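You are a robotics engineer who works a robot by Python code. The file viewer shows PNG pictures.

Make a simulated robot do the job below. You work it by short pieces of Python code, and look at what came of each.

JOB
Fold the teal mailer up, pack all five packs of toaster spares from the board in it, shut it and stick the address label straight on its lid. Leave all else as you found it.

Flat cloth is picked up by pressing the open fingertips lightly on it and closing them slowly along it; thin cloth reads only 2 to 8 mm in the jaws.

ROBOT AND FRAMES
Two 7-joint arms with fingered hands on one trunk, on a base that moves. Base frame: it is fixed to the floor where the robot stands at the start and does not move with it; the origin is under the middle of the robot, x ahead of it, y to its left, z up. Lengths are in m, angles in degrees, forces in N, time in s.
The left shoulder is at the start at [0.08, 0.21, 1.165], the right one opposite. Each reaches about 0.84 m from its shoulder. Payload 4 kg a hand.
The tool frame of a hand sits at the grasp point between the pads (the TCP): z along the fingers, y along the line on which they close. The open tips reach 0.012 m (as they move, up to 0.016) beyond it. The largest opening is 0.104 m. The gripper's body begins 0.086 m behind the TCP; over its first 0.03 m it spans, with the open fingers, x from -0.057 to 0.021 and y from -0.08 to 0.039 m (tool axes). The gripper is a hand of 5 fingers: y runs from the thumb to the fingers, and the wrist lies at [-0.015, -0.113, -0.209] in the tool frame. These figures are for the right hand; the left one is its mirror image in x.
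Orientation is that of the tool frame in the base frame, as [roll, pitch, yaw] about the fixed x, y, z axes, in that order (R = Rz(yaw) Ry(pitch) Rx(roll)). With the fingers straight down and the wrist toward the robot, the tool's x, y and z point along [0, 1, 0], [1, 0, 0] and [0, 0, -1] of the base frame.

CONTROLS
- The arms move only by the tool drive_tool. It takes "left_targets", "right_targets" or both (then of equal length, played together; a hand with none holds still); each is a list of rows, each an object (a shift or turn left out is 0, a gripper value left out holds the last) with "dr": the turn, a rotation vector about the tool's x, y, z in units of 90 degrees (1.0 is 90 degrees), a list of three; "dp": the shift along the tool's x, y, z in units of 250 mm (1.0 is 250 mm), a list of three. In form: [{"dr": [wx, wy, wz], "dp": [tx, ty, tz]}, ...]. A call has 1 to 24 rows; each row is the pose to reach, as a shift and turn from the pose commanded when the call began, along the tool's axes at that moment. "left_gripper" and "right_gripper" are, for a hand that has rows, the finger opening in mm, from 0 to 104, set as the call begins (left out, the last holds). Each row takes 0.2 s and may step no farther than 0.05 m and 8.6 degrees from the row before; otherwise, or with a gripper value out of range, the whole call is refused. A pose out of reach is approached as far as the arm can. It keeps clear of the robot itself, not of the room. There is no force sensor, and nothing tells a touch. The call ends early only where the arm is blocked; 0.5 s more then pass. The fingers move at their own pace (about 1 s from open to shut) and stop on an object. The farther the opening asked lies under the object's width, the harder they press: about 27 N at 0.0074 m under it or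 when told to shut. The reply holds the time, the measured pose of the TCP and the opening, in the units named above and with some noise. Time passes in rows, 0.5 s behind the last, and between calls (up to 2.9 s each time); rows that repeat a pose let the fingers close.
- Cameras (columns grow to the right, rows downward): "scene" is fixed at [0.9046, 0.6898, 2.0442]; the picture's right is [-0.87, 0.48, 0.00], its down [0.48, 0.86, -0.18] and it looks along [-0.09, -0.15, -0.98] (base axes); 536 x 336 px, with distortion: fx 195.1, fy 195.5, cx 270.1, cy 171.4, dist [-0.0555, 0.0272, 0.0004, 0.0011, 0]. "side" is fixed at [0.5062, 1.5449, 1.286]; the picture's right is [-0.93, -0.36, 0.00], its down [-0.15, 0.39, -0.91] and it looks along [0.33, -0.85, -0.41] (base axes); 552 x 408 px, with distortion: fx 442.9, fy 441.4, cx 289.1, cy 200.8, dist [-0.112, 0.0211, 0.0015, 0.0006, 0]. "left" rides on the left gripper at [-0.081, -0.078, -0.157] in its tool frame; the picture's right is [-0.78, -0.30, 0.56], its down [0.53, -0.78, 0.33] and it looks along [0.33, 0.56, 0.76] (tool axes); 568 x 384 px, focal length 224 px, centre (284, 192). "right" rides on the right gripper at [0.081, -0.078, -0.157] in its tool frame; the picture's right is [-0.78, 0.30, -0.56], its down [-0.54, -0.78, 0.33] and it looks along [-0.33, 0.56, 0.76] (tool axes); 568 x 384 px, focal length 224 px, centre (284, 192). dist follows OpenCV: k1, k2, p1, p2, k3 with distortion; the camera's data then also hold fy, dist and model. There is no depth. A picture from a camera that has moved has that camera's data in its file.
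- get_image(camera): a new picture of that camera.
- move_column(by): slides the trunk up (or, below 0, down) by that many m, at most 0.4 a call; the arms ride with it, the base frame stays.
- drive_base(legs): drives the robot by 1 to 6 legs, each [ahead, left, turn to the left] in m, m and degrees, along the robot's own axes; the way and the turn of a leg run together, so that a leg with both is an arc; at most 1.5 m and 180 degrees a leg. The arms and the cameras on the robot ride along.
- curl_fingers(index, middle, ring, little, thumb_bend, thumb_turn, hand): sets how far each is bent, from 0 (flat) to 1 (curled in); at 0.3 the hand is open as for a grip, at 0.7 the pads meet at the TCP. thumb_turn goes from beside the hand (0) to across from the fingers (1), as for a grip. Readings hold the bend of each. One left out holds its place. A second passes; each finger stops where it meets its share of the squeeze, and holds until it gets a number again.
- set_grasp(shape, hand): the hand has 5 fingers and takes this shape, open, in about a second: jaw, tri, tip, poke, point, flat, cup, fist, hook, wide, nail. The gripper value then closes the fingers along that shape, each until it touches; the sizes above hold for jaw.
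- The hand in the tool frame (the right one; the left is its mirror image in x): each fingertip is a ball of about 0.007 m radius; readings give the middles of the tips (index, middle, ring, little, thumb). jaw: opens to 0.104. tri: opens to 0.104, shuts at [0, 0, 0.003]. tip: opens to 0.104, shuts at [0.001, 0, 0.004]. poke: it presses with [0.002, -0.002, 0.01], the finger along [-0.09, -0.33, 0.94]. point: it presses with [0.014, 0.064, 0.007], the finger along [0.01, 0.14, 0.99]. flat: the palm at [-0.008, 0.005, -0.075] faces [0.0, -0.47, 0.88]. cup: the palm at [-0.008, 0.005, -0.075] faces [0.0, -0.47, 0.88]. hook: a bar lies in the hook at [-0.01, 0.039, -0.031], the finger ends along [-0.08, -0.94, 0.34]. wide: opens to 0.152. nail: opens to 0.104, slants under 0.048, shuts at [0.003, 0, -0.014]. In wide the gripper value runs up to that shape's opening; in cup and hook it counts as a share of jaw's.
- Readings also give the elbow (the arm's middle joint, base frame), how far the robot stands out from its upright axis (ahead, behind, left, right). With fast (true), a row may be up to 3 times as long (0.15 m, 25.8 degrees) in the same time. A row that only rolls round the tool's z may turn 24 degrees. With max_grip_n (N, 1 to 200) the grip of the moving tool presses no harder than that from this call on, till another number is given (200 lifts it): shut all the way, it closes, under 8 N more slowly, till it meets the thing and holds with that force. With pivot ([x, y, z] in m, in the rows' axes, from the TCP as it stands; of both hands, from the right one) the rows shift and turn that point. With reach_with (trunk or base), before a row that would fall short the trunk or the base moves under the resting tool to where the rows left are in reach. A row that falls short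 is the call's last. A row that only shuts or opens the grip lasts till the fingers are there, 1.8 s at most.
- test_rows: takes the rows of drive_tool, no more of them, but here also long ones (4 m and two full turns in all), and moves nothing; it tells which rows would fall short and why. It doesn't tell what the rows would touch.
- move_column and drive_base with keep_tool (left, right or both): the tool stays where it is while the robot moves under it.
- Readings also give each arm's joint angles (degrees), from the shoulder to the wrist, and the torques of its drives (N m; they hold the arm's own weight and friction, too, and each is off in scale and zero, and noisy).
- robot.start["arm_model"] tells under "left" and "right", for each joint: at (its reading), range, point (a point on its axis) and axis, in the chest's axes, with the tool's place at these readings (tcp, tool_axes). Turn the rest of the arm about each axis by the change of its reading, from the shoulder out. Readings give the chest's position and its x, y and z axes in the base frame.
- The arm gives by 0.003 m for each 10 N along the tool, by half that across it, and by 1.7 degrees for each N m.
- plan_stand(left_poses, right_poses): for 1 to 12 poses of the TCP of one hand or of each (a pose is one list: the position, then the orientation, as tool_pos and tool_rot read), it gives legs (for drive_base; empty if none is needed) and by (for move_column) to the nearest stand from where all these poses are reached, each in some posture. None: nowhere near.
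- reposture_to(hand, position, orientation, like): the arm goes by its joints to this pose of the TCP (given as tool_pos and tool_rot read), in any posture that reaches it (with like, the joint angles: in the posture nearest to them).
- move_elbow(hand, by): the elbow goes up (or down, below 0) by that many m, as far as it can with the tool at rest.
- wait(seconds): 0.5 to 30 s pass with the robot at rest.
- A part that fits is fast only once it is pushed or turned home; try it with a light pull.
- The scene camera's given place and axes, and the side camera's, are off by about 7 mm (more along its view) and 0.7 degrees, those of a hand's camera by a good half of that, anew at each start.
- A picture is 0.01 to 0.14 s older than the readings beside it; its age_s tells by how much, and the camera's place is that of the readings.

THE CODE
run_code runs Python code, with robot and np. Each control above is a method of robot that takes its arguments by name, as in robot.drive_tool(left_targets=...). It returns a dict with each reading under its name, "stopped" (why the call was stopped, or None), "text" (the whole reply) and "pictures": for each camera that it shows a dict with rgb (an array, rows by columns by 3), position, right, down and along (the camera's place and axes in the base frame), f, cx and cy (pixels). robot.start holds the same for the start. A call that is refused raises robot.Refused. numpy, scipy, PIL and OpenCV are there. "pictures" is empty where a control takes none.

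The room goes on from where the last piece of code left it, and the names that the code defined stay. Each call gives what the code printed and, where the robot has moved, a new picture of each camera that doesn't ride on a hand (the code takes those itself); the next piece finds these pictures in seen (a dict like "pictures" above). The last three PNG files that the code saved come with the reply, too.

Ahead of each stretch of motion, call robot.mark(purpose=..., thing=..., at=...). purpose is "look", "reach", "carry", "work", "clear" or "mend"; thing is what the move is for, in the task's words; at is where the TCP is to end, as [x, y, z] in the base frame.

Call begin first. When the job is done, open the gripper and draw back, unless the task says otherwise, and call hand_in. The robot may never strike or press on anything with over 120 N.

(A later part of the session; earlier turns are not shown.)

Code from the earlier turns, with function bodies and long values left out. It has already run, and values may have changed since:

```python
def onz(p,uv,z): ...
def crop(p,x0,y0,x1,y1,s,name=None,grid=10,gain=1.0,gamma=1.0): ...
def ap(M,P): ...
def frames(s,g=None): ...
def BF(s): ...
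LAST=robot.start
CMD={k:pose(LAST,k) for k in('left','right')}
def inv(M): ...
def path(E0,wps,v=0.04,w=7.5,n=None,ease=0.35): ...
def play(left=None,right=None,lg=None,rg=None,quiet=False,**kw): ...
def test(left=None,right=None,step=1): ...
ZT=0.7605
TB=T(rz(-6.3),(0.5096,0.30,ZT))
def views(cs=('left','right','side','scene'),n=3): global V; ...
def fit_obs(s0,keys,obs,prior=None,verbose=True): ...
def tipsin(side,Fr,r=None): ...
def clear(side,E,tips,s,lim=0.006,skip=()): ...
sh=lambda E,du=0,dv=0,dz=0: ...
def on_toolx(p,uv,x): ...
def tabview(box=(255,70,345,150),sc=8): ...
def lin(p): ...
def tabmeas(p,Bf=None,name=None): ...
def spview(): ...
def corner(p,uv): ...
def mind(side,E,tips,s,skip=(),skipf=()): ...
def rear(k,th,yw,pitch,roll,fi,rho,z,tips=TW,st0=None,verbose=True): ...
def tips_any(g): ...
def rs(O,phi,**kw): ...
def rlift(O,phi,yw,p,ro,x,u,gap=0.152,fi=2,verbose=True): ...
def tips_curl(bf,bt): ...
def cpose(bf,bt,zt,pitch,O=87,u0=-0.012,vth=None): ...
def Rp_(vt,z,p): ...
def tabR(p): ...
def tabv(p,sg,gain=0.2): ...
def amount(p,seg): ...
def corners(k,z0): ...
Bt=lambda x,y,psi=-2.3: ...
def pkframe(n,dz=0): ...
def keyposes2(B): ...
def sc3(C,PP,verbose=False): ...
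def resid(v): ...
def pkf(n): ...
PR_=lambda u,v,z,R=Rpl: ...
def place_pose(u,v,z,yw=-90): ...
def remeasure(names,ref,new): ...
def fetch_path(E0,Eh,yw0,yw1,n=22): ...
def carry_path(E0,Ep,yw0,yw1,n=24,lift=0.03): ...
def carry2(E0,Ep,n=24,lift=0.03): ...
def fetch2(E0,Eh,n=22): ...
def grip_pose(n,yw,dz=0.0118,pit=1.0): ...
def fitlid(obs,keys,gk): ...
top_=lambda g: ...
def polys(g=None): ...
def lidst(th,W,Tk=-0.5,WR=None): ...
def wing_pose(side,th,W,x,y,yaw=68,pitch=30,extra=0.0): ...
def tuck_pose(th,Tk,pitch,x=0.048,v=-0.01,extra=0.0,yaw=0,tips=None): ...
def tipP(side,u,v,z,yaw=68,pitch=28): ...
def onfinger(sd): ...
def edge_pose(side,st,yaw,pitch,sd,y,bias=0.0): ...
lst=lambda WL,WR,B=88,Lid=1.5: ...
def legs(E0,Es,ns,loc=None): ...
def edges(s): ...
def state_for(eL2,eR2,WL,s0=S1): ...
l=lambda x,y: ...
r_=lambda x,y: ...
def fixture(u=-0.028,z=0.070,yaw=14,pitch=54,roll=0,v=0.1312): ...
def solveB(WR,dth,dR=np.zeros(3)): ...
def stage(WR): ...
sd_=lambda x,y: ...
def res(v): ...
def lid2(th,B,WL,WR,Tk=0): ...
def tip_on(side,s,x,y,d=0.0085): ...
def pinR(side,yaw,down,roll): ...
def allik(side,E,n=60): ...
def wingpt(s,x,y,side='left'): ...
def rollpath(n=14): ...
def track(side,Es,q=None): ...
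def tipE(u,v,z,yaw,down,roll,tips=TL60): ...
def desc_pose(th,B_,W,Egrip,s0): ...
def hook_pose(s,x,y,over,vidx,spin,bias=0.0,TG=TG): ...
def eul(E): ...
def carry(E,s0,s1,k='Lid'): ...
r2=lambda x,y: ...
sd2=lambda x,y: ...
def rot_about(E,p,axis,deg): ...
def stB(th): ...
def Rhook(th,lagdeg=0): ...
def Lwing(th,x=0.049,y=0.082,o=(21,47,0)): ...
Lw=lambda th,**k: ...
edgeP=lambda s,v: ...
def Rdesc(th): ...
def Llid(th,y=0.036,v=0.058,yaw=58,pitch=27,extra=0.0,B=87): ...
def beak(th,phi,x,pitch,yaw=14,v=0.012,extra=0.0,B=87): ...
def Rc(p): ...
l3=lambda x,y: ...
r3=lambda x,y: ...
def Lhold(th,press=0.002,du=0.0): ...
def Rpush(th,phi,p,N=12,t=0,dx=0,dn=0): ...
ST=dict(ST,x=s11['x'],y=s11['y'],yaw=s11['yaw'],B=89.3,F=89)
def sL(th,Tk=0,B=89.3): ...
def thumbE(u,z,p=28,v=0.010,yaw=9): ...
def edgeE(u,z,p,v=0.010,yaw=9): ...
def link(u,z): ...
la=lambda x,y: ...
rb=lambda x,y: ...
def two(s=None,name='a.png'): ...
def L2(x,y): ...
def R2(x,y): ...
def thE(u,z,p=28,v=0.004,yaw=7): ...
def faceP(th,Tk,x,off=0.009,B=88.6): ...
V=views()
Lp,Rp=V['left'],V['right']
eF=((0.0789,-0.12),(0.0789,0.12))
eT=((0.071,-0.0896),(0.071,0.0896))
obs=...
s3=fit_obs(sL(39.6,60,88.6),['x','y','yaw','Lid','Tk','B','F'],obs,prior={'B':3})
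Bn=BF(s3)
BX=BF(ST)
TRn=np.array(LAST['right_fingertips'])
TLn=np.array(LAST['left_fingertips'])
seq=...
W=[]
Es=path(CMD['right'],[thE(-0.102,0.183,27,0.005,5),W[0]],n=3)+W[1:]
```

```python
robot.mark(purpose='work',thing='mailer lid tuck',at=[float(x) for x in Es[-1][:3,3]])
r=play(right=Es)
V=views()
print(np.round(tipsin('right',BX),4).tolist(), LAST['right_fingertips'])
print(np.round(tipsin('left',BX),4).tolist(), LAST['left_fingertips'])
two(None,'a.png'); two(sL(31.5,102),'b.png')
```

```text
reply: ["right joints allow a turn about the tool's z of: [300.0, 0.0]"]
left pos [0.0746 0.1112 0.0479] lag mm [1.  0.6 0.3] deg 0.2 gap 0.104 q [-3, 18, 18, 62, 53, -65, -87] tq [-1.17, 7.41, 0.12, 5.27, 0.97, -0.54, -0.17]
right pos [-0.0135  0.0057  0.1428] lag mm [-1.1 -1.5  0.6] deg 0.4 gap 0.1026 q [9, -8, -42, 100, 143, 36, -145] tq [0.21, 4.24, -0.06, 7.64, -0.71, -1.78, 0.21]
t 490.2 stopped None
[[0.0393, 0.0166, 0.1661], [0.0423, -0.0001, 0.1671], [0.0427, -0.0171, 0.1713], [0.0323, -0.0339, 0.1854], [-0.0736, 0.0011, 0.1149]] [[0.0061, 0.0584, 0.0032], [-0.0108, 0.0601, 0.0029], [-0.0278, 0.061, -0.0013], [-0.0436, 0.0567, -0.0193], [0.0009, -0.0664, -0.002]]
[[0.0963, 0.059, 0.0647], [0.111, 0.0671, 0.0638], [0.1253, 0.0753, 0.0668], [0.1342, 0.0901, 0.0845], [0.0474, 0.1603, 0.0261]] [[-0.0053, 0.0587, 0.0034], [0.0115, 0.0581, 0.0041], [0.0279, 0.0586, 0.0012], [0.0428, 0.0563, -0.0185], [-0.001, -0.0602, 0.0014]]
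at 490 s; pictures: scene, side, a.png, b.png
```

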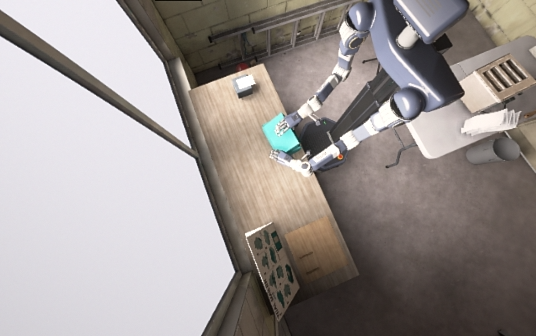

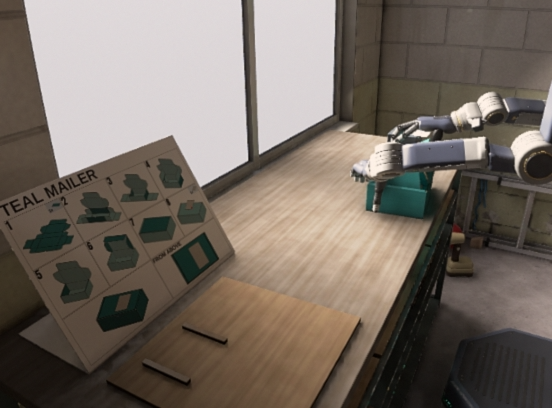

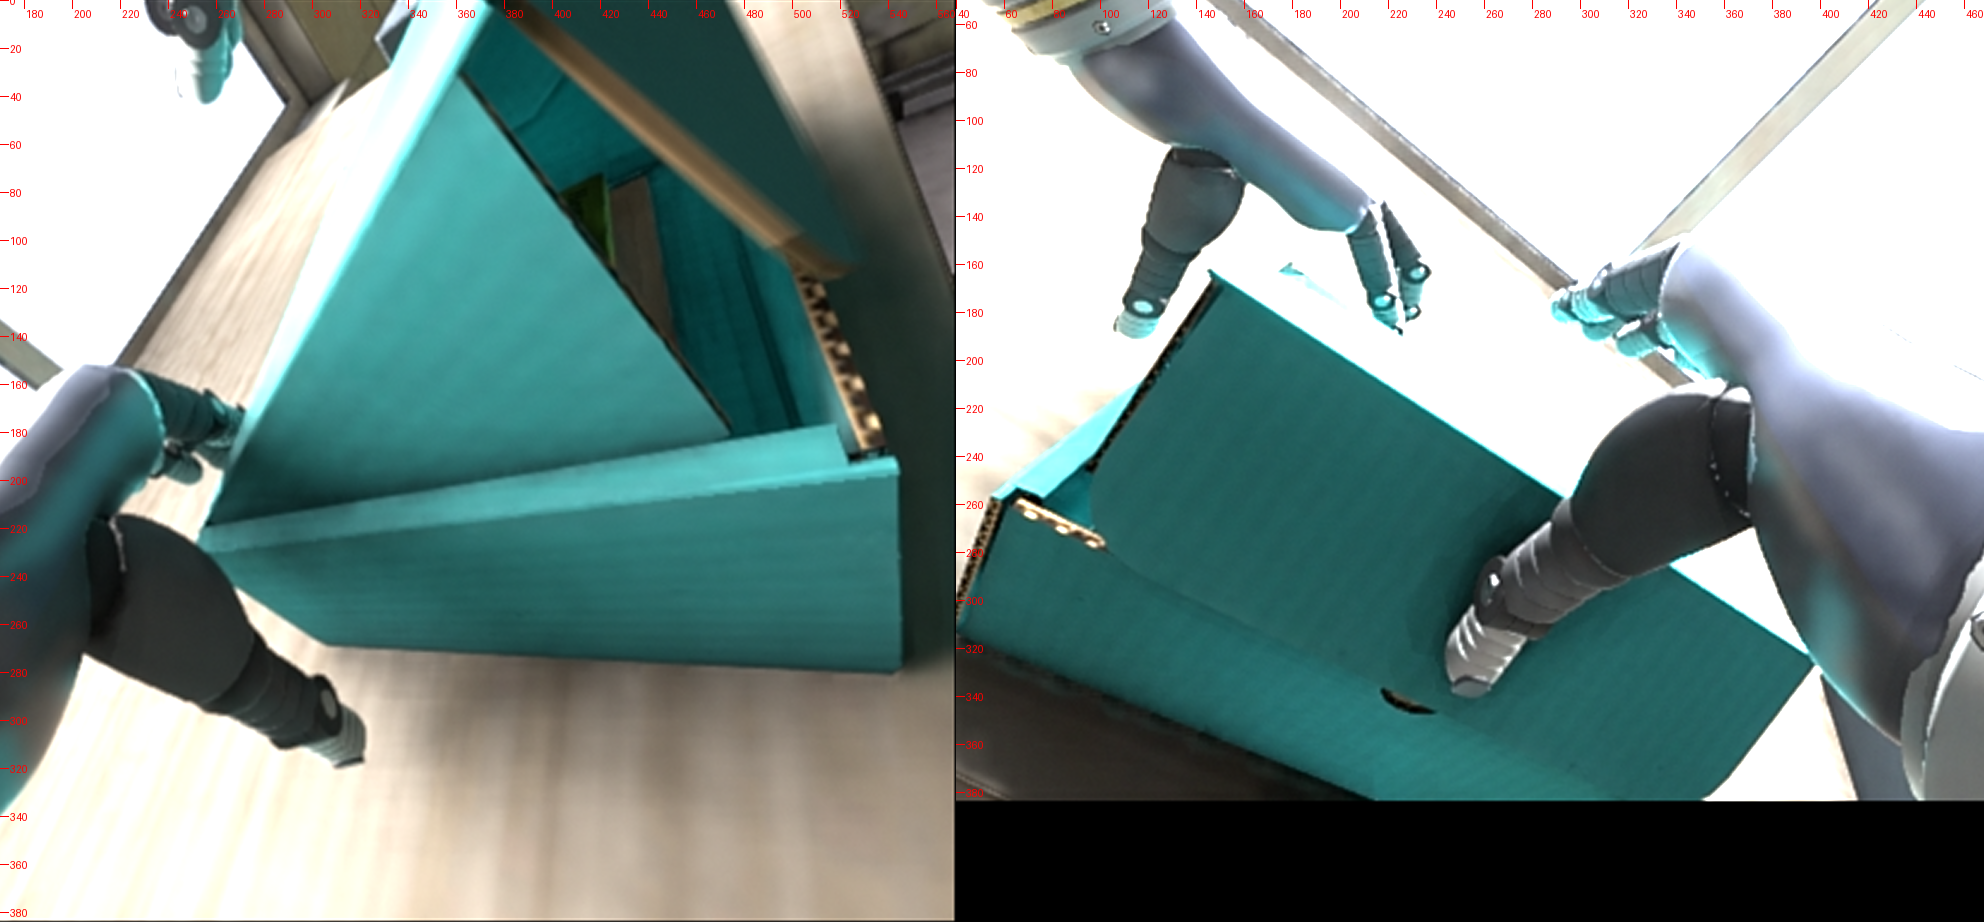

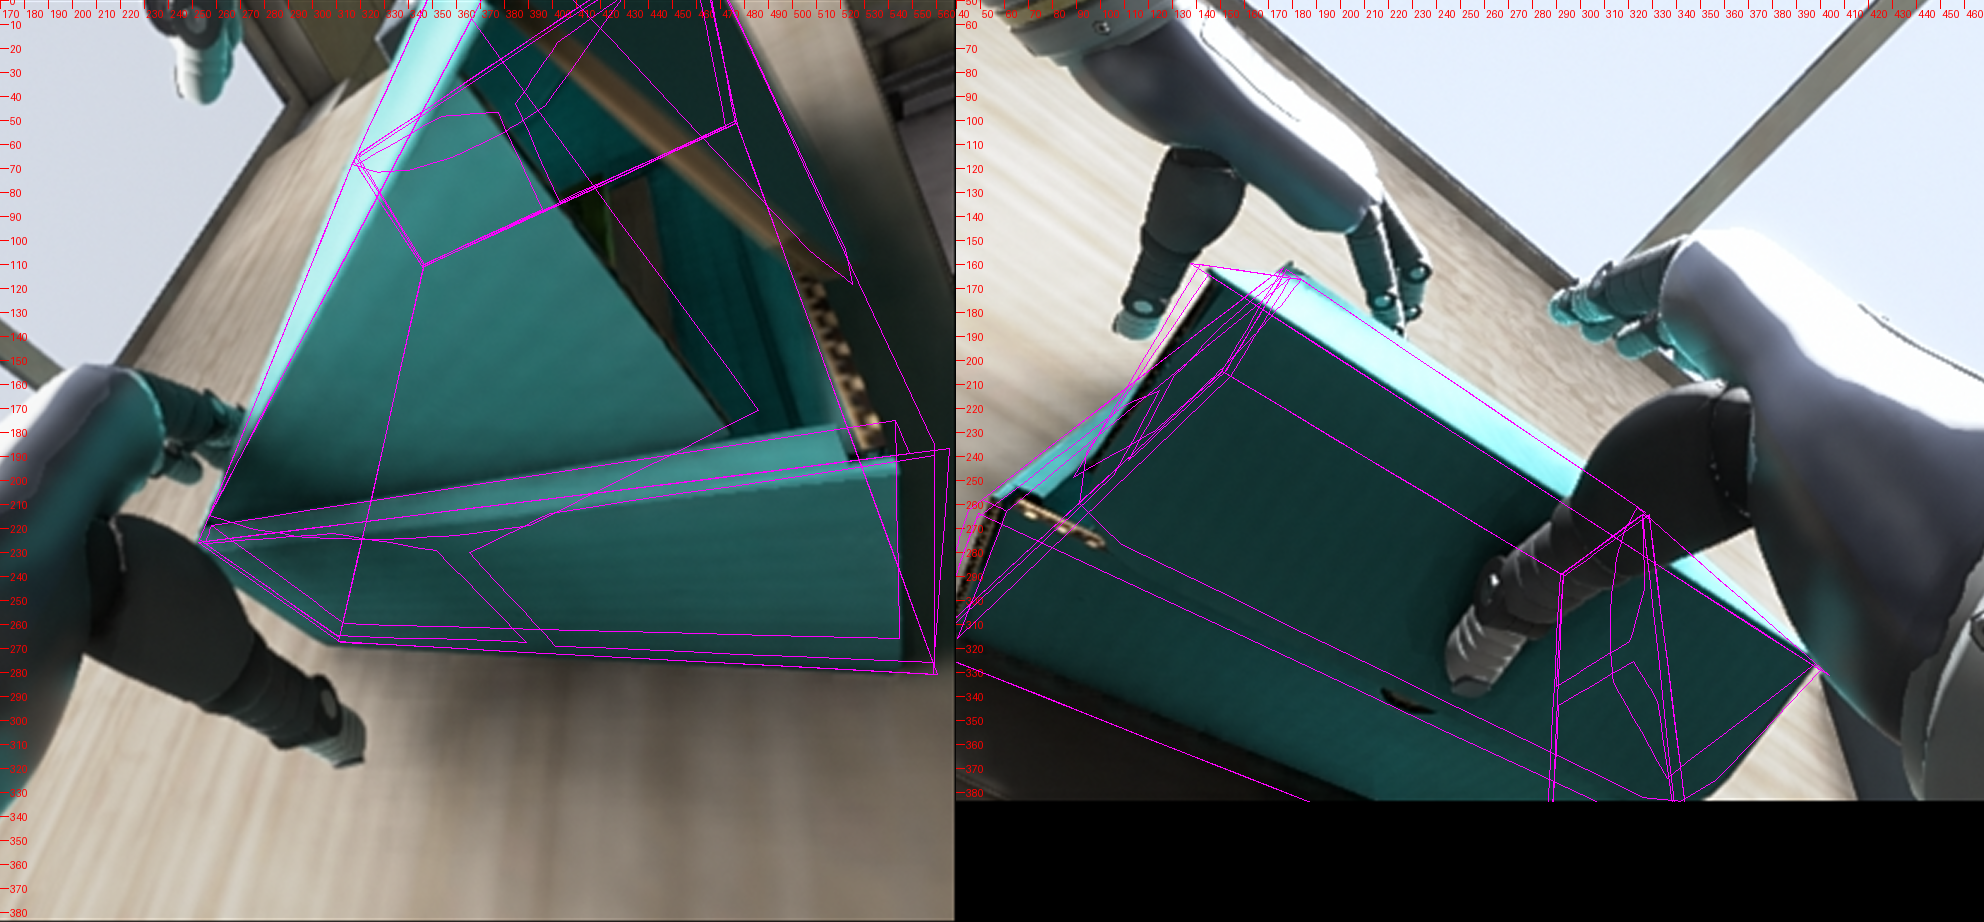

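```python
Lp,Rp=V['left'],V['right']
crop(Lp,400,0,568,230,6,'a.png',grid=10,gain=2.0)
crop(Rp,30,200,330,384,5,'b.png',grid=10,gain=2.5)
obs=[(Lp,'OL',(0,0.076),L2(900,671)),(Lp,'OL',(0,-0.076),L2(330,644)),(Lp,'OL',(0.0799,0.076),L2(897,466)),(Lp,'OL',(0.0799,-0.076),L2(199,545)),
 (Lp,'F',eF,L2(868,435)),(Lp,'F',eF,L2(812,290)),(Lp,'WL',(0,-0.143),L2(457,72)),(Lp,'WL',((0,-0.143),(0.069,-0.118)),L2(730,432)),
 (Rp,'OL',(0.0799,0.076),R2(993,497)),(Rp,'F',eF,R2(1025,508)),(Rp,'F',eF,R2(1095,540)),(Rp,'F',((0,-0.12),(0,0.12)),R2(1370,797)),
 (Rp,'Lid',(0.149,0.1119),R2(1210,270)),(Rp,'Lid',(0.149,-0.1119),R2(1818,665)),
 (Rp,'Tk',eT,R2(1180,600)),(Rp,'Tk',eT,R2(1385,690)),(Rp,'Tk',eT,R2(1435,712)),(Lp,'Tk',((0,0.1076),(0.053,0.1076)),L2(560,45)),(Lp,'Tk',((0,0.1076),(0.053,0.1076)),L2(770,232))]
s3=fit_obs(sL(31,95),['x','y','yaw','Lid','Tk','B','F'],obs,prior={'B':3})
print('theta',180-s3['B']-s3['Lid'])
two(s3,'c.png')
Bn=BF(s3)
print(np.round(ap(inv(Bn),edgeP(s3,0)),4), np.round(tipsin('right',Bn)[4],4), np.round(tipsin('left',Bn)[0],4))
print(np.round(ap(inv(frames(s3)['Tk'])@BX,tipsin('right',BX)[4]),4))
```

```text
x 0.6274(0.0005) y 0.3312(0.0003) yaw -0.9637(0.2) Lid 61.3(0.3) Tk 94.49(1) B 88.81(0.3) F 91.57(0.3) | res [-0.   0.   0.5 -0.3 -0.6 -5.1 -3.9  0.1  0.1  0.4 -0.2 -0.3 -2.  -1.8
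  0.2 -0.2 -0.5 -1.9 -6.1  0.2 -1.1  0.9 -2.1 -0.7 -0.4 -0.1  4.4]
theta 29.896527146877872
[[-0.0824 -0.      0.0902]] [-0.079   0.0016  0.1149] [0.0914 0.0585 0.0647]
[[ 0.0473  0.0016 -0.0085]]
at 490 s; pictures: a.png, b.png, c.png
```

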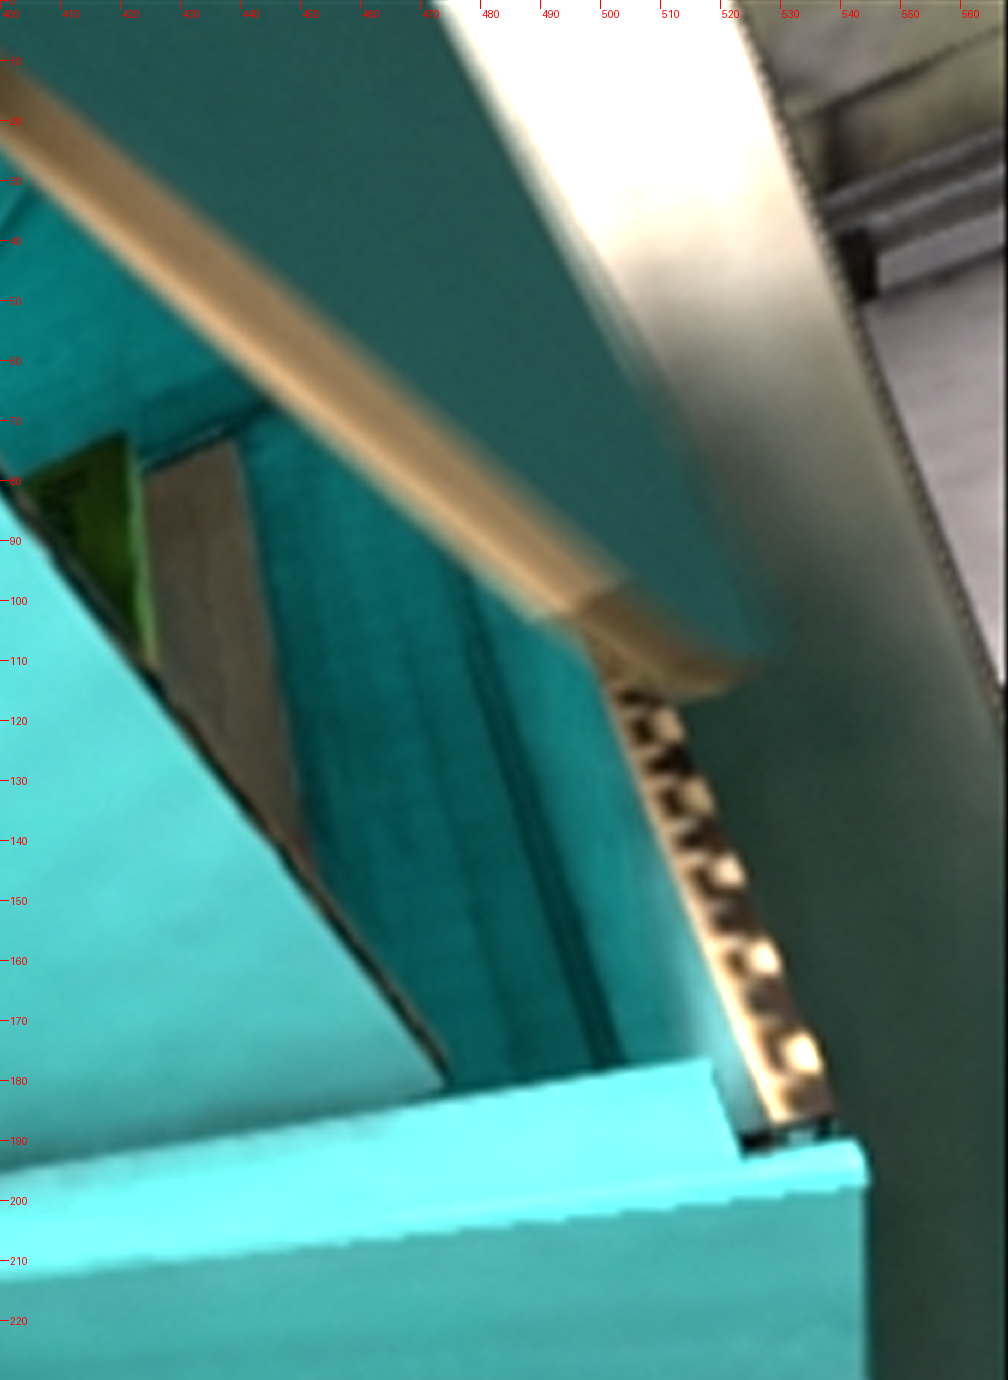

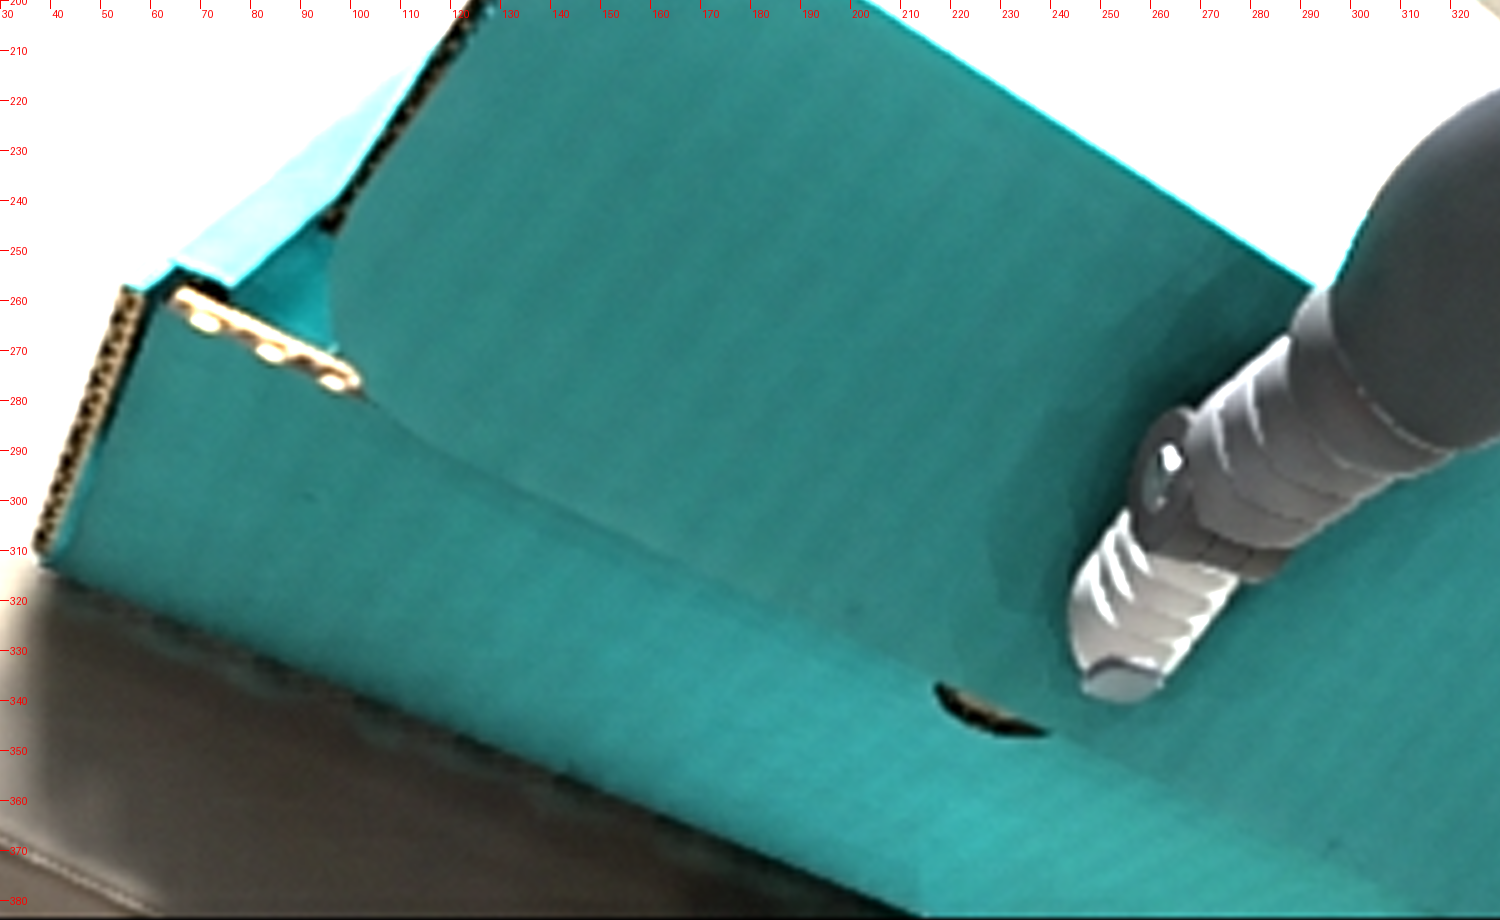

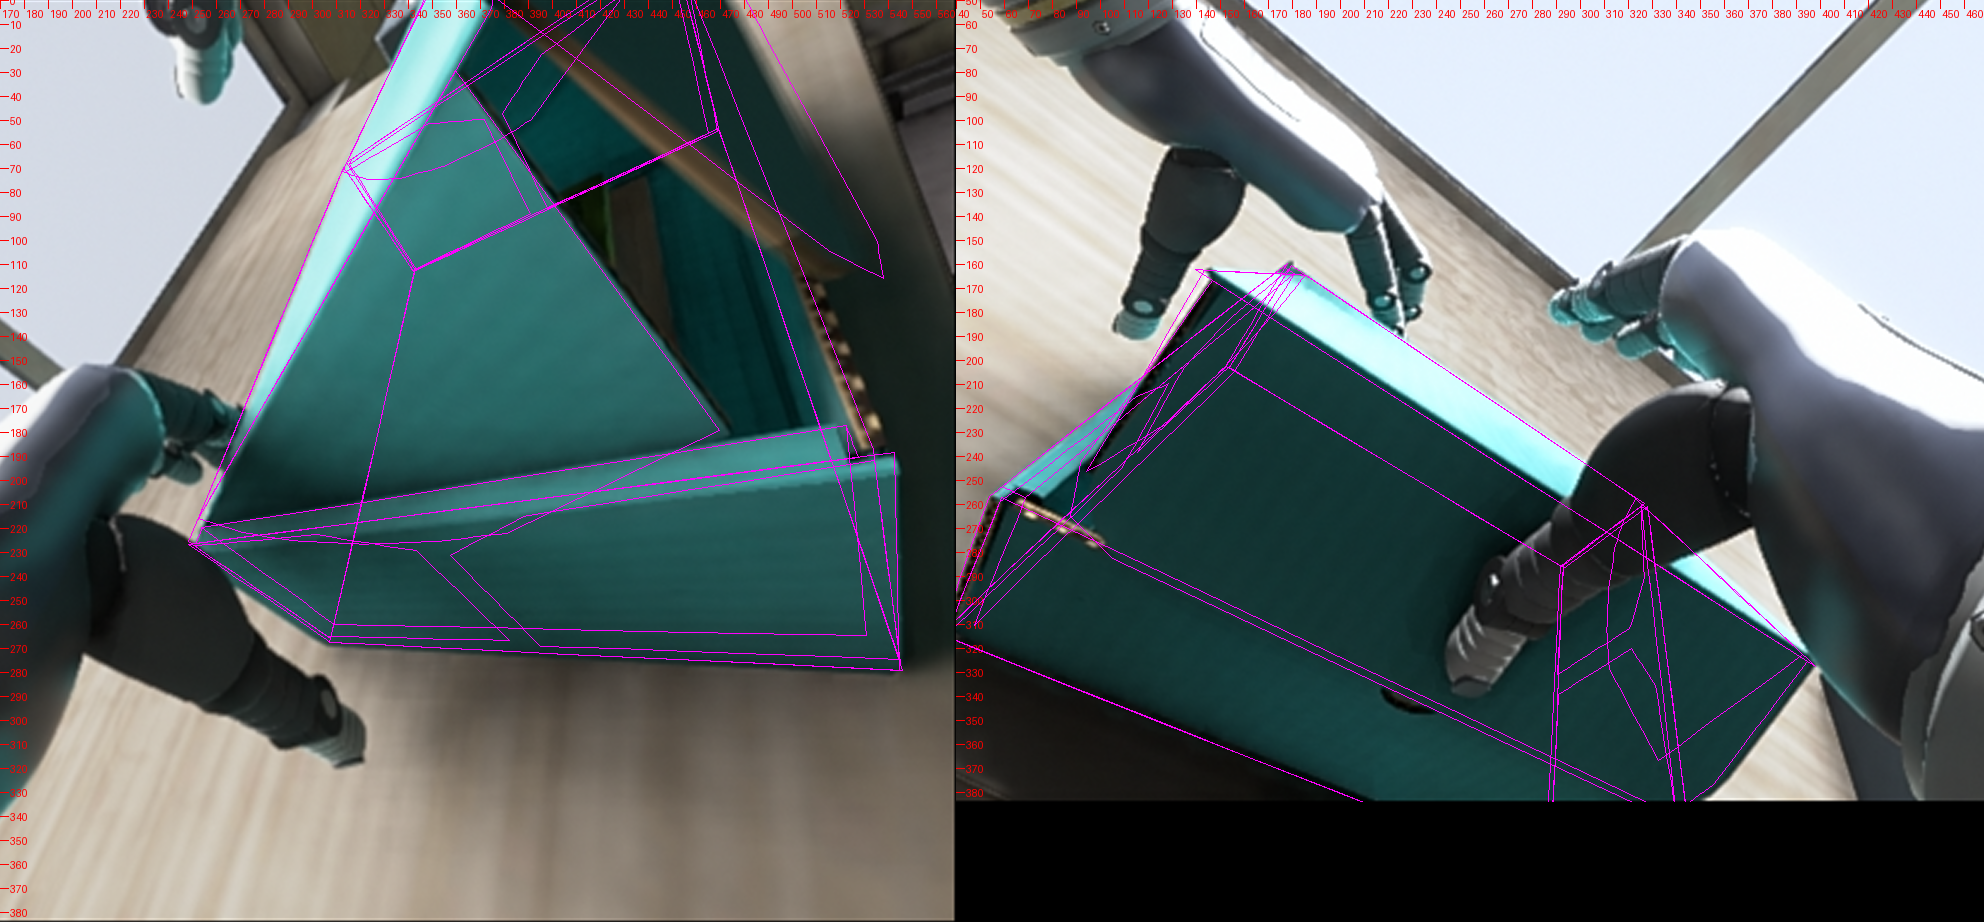

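```python
E1=sh(CMD['right'],0.0125,0,-0.002)
Es=path(CMD['right'],[E1],n=3)
robot.mark(purpose='work',thing='mailer lid tuck',at=[float(x) for x in E1[:3,3]])
r=play(right=Es)
V=views()
print(np.round(tipsin('right',BX),4).tolist(), LAST['right_fingertips'][4])
print(np.round(tipsin('left',BX),4).tolist(), LAST['left_fingertips'][0])
two(None,'a.png'); crop(V['left'],400,0,568,230,5,'b.png',grid=10,gain=2.0)
```

```text
reply: ["right joints allow a turn about the tool's z of: [300.0, 0.0]"]
left pos [0.0751 0.1111 0.0488] lag mm [1.5 0.5 1.2] deg 0.4 gap 0.1032 q [-3, 18, 18, 62, 53, -65, -87] tq [-1.58, 6.63, 0.02, 4.69, 0.77, -0.85, -0.2]
right pos [-0.0011  0.0074  0.1395] lag mm [-1.1  0.2 -0.7] deg 0.5 gap 0.1119 q [9, -6, -42, 98, 144, 36, -144] tq [-0.39, 4.93, -0.13, 8.9, -0.55, -2.34, 0.26]
t 491.5 stopped None
[[0.0518, 0.0184, 0.1628], [0.0547, 0.0017, 0.1638], [0.0552, -0.0154, 0.168], [0.0448, -0.0322, 0.1822], [-0.0609, -0.0002, 0.1119]] [-0.0021, -0.0663, -0.0023]
[[0.0967, 0.0595, 0.066], [0.1118, 0.0673, 0.0648], [0.126, 0.0755, 0.0677], [0.1349, 0.0904, 0.0854], [0.0476, 0.16, 0.0269]] [-0.0054, 0.0582, 0.0029]
at 491 s; pictures: scene, side, a.png, b.png
```

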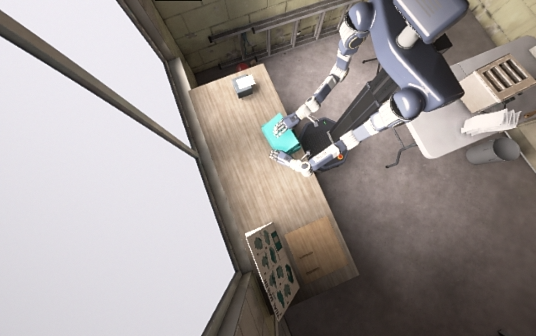

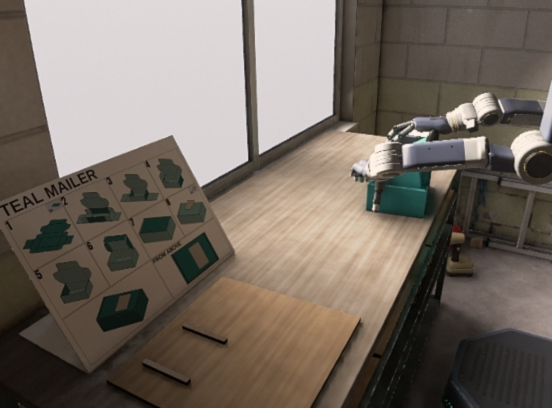

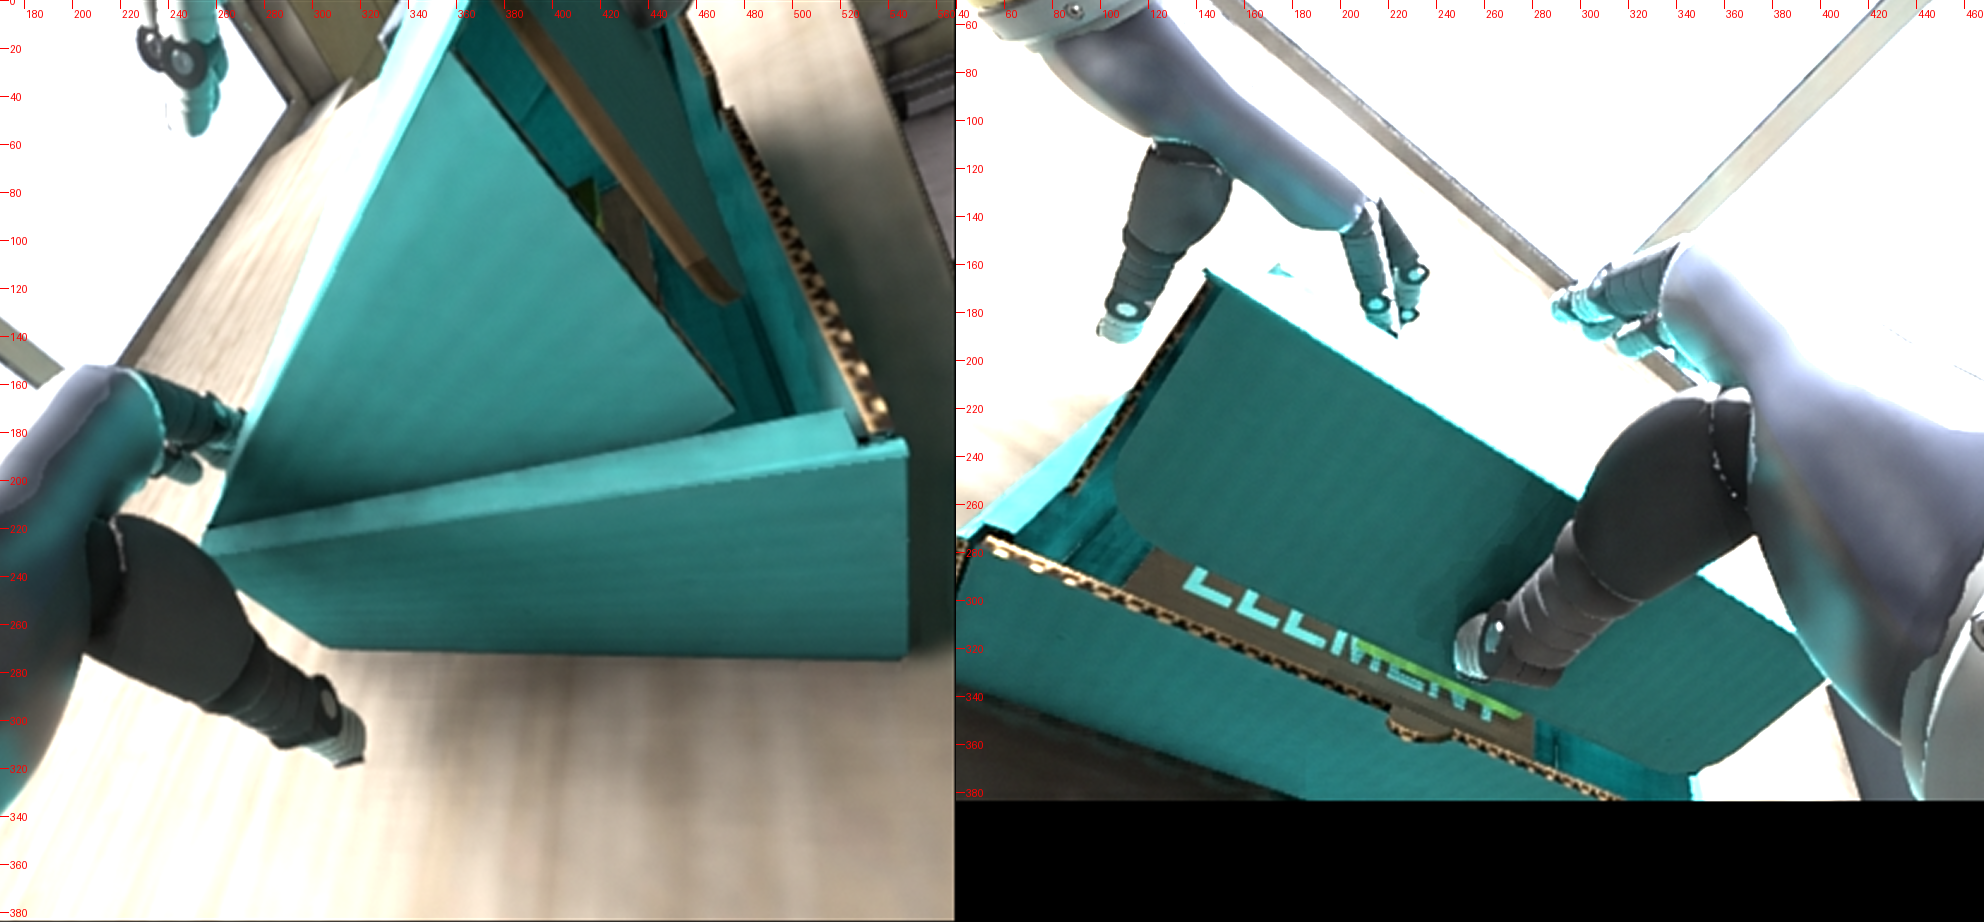

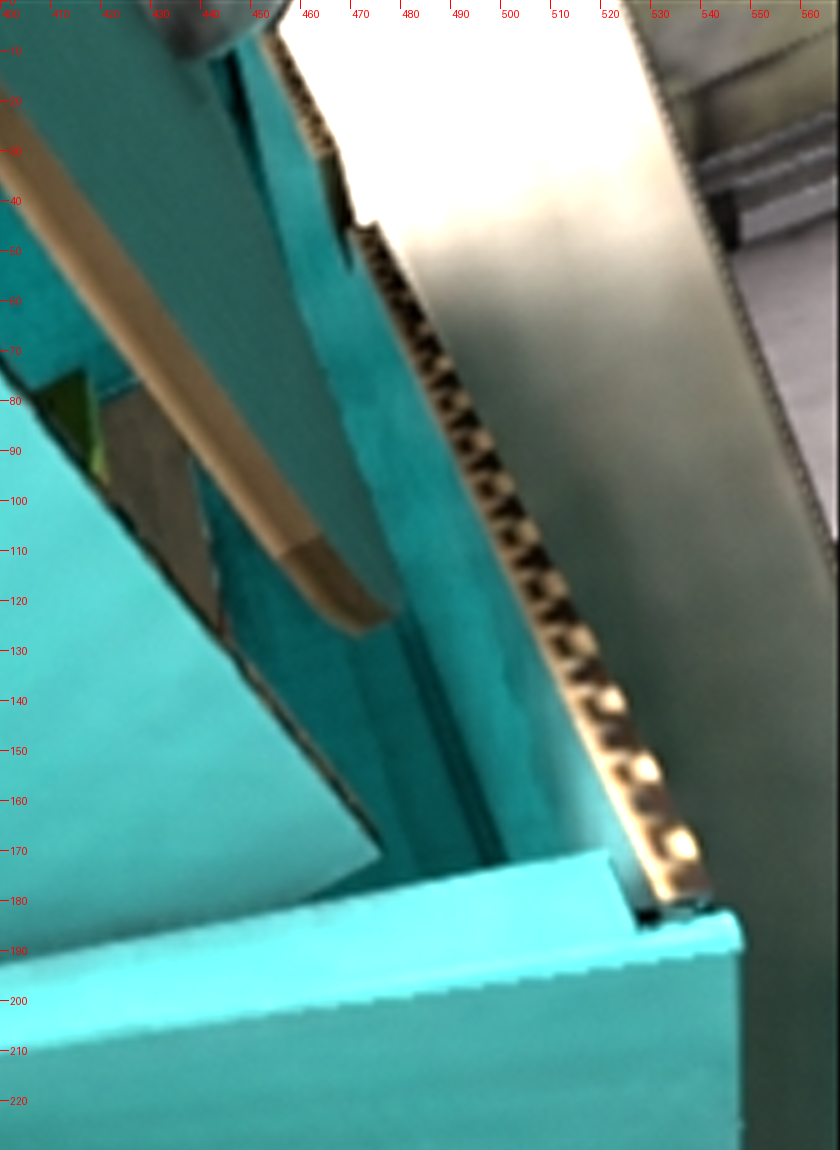

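```python
Lp,Rp=V['left'],V['right']
obs=[(Lp,'OL',(0,0.076),L2(905,657)),(Lp,'OL',(0,-0.076),L2(330,647)),(Lp,'OL',(0.0799,0.076),L2(906,447)),(Lp,'OL',(0.0799,-0.076),L2(202,546)),
 (Lp,'F',eF,L2(875,415)),(Lp,'F',eF,L2(737,122)),(Lp,'WL',(0,-0.143),L2(454,50)),(Lp,'WL',(0.069,-0.118),L2(735,411)),
 (Rp,'F',eF,R2(995,545)),(Rp,'F',eF,R2(1600,790)),(Rp,'F',((0,-0.12),(0,0.12)),R2(1300,797)),
 (Rp,'Lid',(0.149,0.1119),R2(1204,270)),(Rp,'Lid',((0.149,0.1119),(0.149,-0.1119)),R2(1790,632)),
 (Rp,'Tk',eT,R2(1190,565)),(Rp,'Tk',eT,R2(1365,642)),(Rp,'Tk',eT,R2(1640,762)),(Lp,'Tk',((0,0.1076),(0.053,0.1076)),L2(560,65)),(Lp,'Tk',((0,0.1076),(0.053,0.1076)),L2(692,260))]
s3=fit_obs(sL(31,110),['x','y','yaw','Lid','Tk','B','F'],obs,prior={'B':3})
print('theta',180-s3['B']-s3['Lid'])
two(s3,'c.png')
Bn=BF(s3)
print(np.round(ap(inv(Bn),edgeP(s3,0)),4), np.round(tipsin('right',Bn)[4],4), np.round(tipsin('left',Bn)[0],4))
print(np.round(ap(inv(frames(s3)['Tk'])@BX,tipsin('right',BX)[4]),4))
print(LAST['right_bend'],LAST['right_fingertips'][4],LAST['right_finger_gap'])
crop(Rp,200,230,380,384,7,'b.png',grid=10,gain=2.0)
```

```text
x 0.6295(0.0007) y 0.3309(0.0007) yaw 1.267(0.3) Lid 58.84(0.5) Tk 109.5(0.5) B 89.55(0.3) F 91.45(0.4) | res [ 0.3  1.5  2.4  1.8 -0.5 -2.4 -3.1  3.3  0.4  1.5 -0.3 -0.9 -1.1 -1.1
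 -1.5 -1.4 -2.  -7.4  1.4 -2.3  0.1  0.1  0.4 -1.1 -0.1]
theta 31.612549193111022
[[-0.0656  0.      0.0886]] [-0.0683  0.0031  0.1119] [0.0919 0.0557 0.066 ]
[[ 0.0488  0.0031 -0.0085]]
[0.3, 0.29, 0.29, 0.3, 0.09, 0.98] [-0.0021, -0.0663, -0.0023] 0.1119
at 491 s; pictures: c.png, b.png
```

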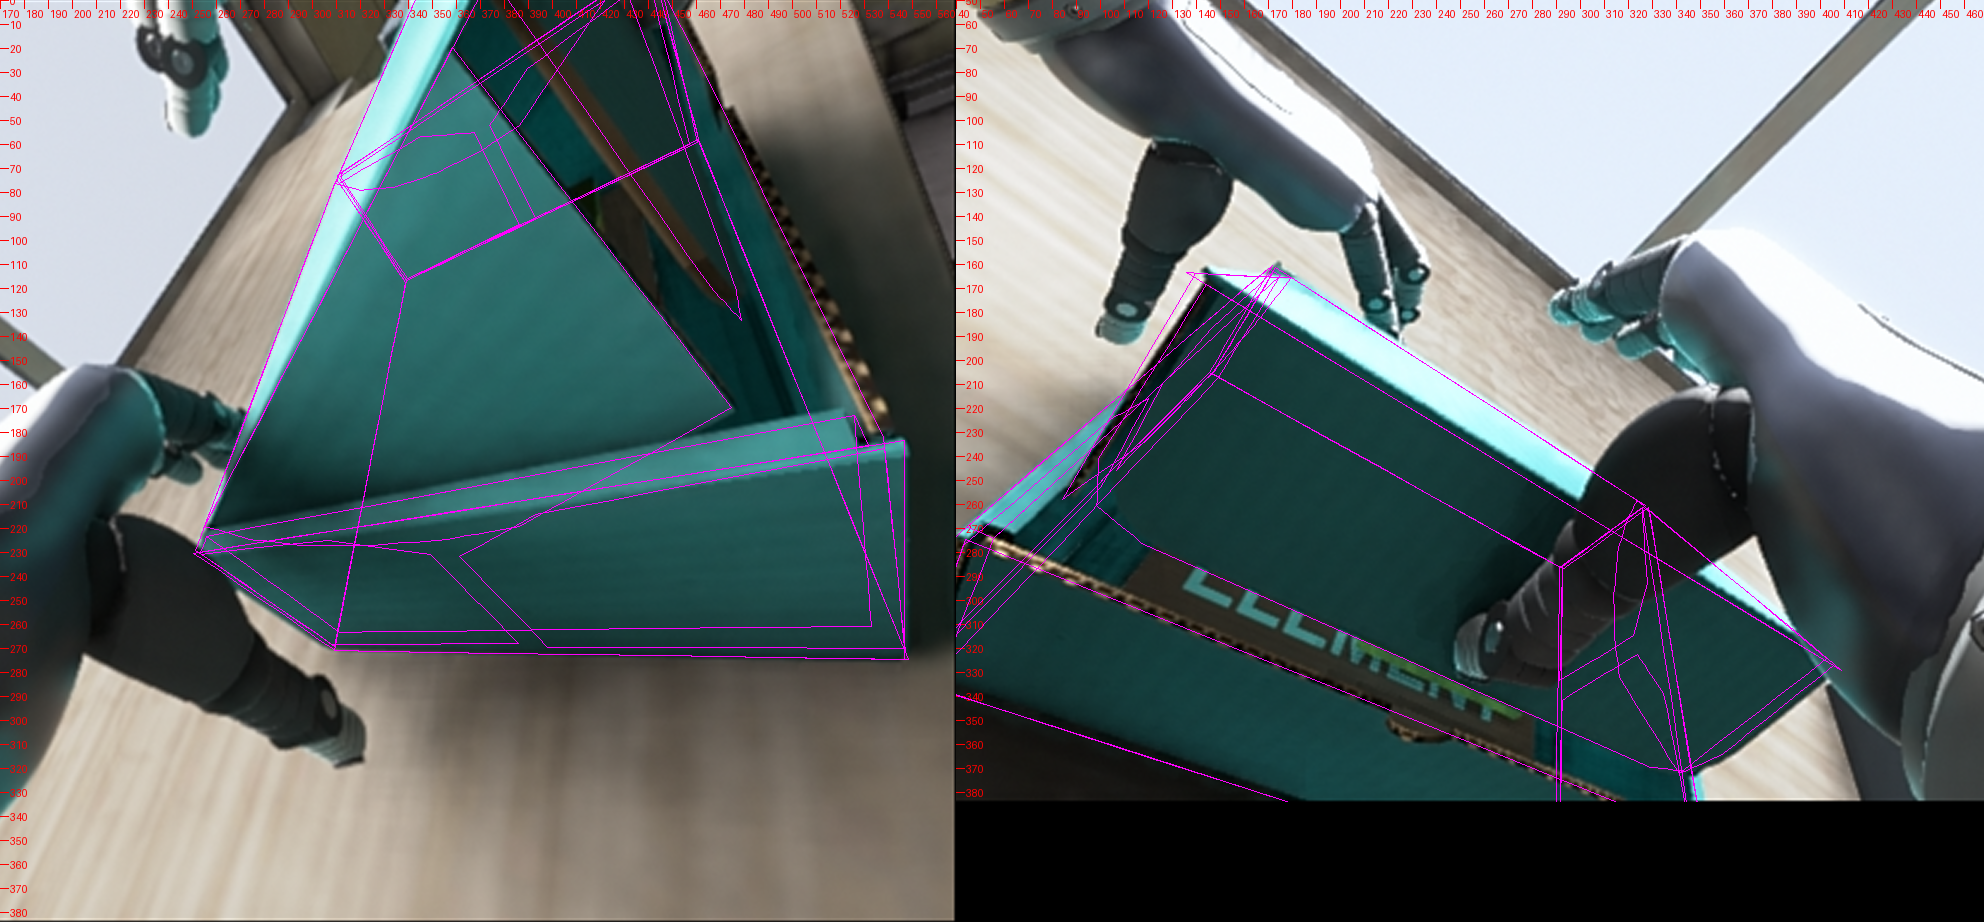

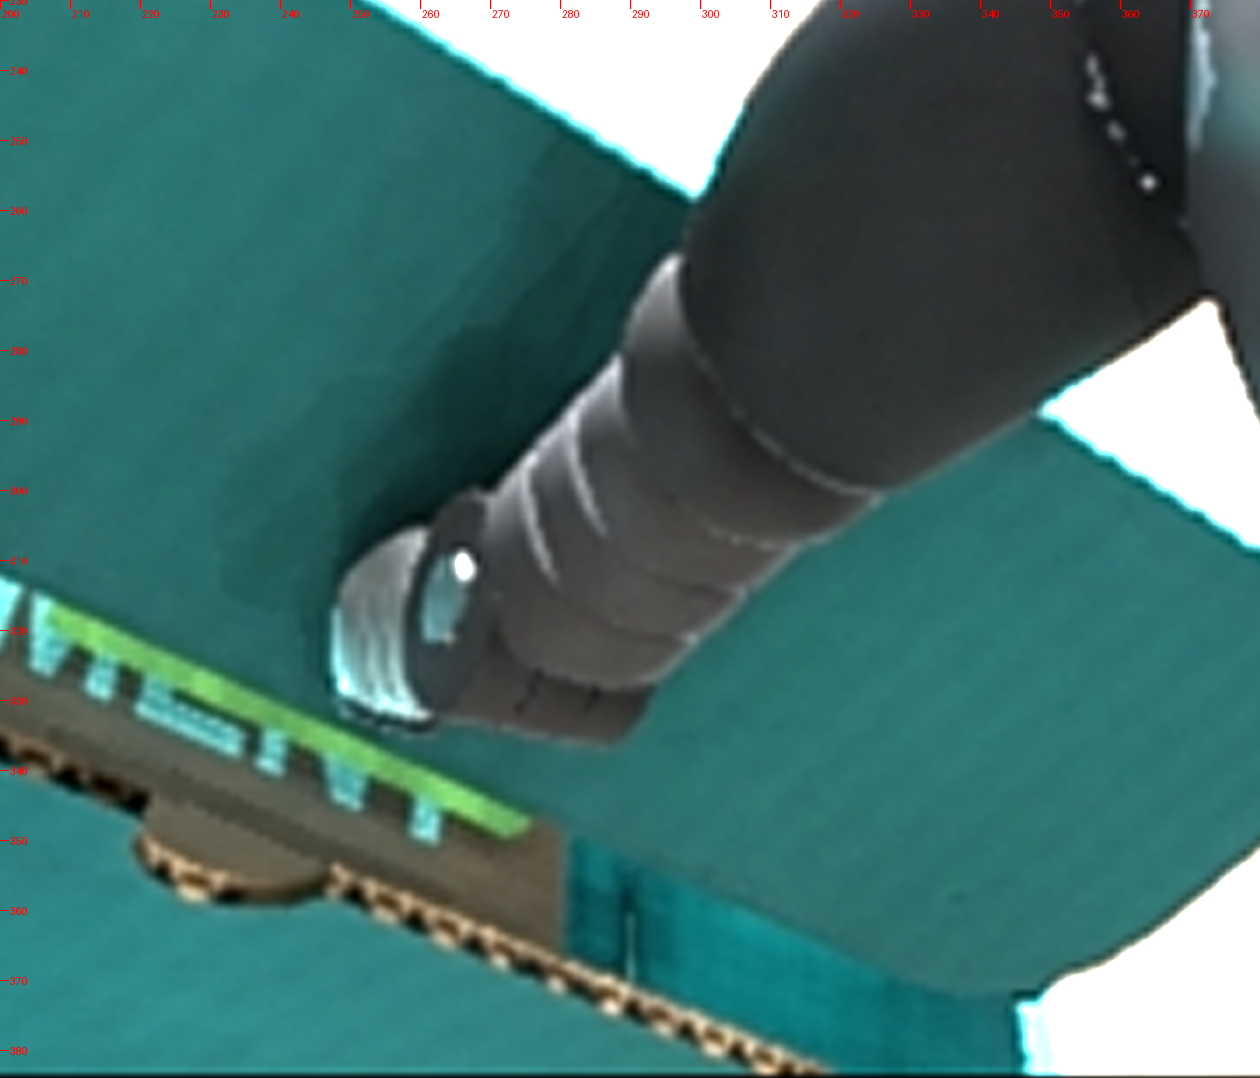

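```python
for zz in (0.015,0.025,0.035):
    print(zz,[np.round(ap(inv(Bn),onz(Lp,px,ZT+zz)),4).tolist() for px in [(437,90),(444,125)]],[np.round(ap(inv(Bn),onz(Rp,R2(*px),ZT+zz)),4).tolist() for px in [(1130,580),(1155,548),(1533,720)]])
ST.update(x=0.6295,y=0.3309,yaw=1.0,F=91.3,B=89.3)
BX=BF(ST); RB=BX[:3,:3].copy()
E0=CMD['right']
Es=path(E0,[sh(E0,-0.0005,0,-0.014),sh(E0,-0.003,-0.001,-0.031)],n=5)
robot.mark(purpose='work',thing='mailer lid tuck',at=[float(x) for x in Es[-1][:3,3]])
r=play(right=Es)
V=views()
print(np.round(tipsin('right',BX),4).tolist(), LAST['right_fingertips'][4],LAST['right_bend'])
print(np.round(tipsin('left',BX),4).tolist(), LAST['left_fingertips'][0])
two(None,'a.png'); two(sL(20,106),'b.png')
```

```text
0.015 [[[-0.0499, -0.0601, 0.015]], [[-0.0491, -0.0038, 0.015]]] [[[-0.0371, 0.0893, 0.015]], [[-0.0237, 0.0892, 0.015]], [[-0.0258, -0.0926, 0.015]]]
0.025 [[[-0.0504, -0.0444, 0.025]], [[-0.0497, 0.0083, 0.025]]] [[[-0.0421, 0.0889, 0.025]], [[-0.0292, 0.0888, 0.025]], [[-0.0312, -0.085, 0.025]]]
0.035 [[[-0.051, -0.0287, 0.035]], [[-0.0503, 0.0205, 0.035]]] [[[-0.047, 0.0885, 0.035]], [[-0.0348, 0.0884, 0.035]], [[-0.0367, -0.0774, 0.035]]]
reply: ["right joints allow a turn about the tool's z of: [300.0, 0.0]"]
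left pos [0.0703 0.1073 0.0489] lag mm [-0.3 -0.8  1.3] deg 0.2 gap 0.1046 q [-3, 18, 18, 62, 53, -65, -87] tq [-1.18, 7.1, 0.44, 4.73, 0.47, -0.64, -0.2]
right pos [-0.0116  0.0059  0.1102] lag mm [-1.5 -0.8  1. ] deg 0.4 gap 0.0977 q [9, -7, -41, 93, 139, 30, -139] tq [0.12, 5.31, -0.09, 7.99, -0.65, -1.94, 0.28]
t 493.0 stopped None
[[0.0416, 0.0147, 0.1336], [0.0439, -0.0021, 0.1346], [0.0437, -0.0191, 0.1388], [0.0325, -0.0355, 0.1529], [-0.0646, 0.0057, 0.0823]] [0.0025, -0.0598, 0.0011] [0.3, 0.29, 0.29, 0.3, 0.35, 0.97]
[[0.0893, 0.0534, 0.0677], [0.105, 0.0619, 0.065], [0.1195, 0.0695, 0.0679], [0.1291, 0.084, 0.0856], [0.045, 0.1573, 0.0269]] [-0.0063, 0.0598, 0.0019]
at 494 s; pictures: scene, side, a.png, b.png
```

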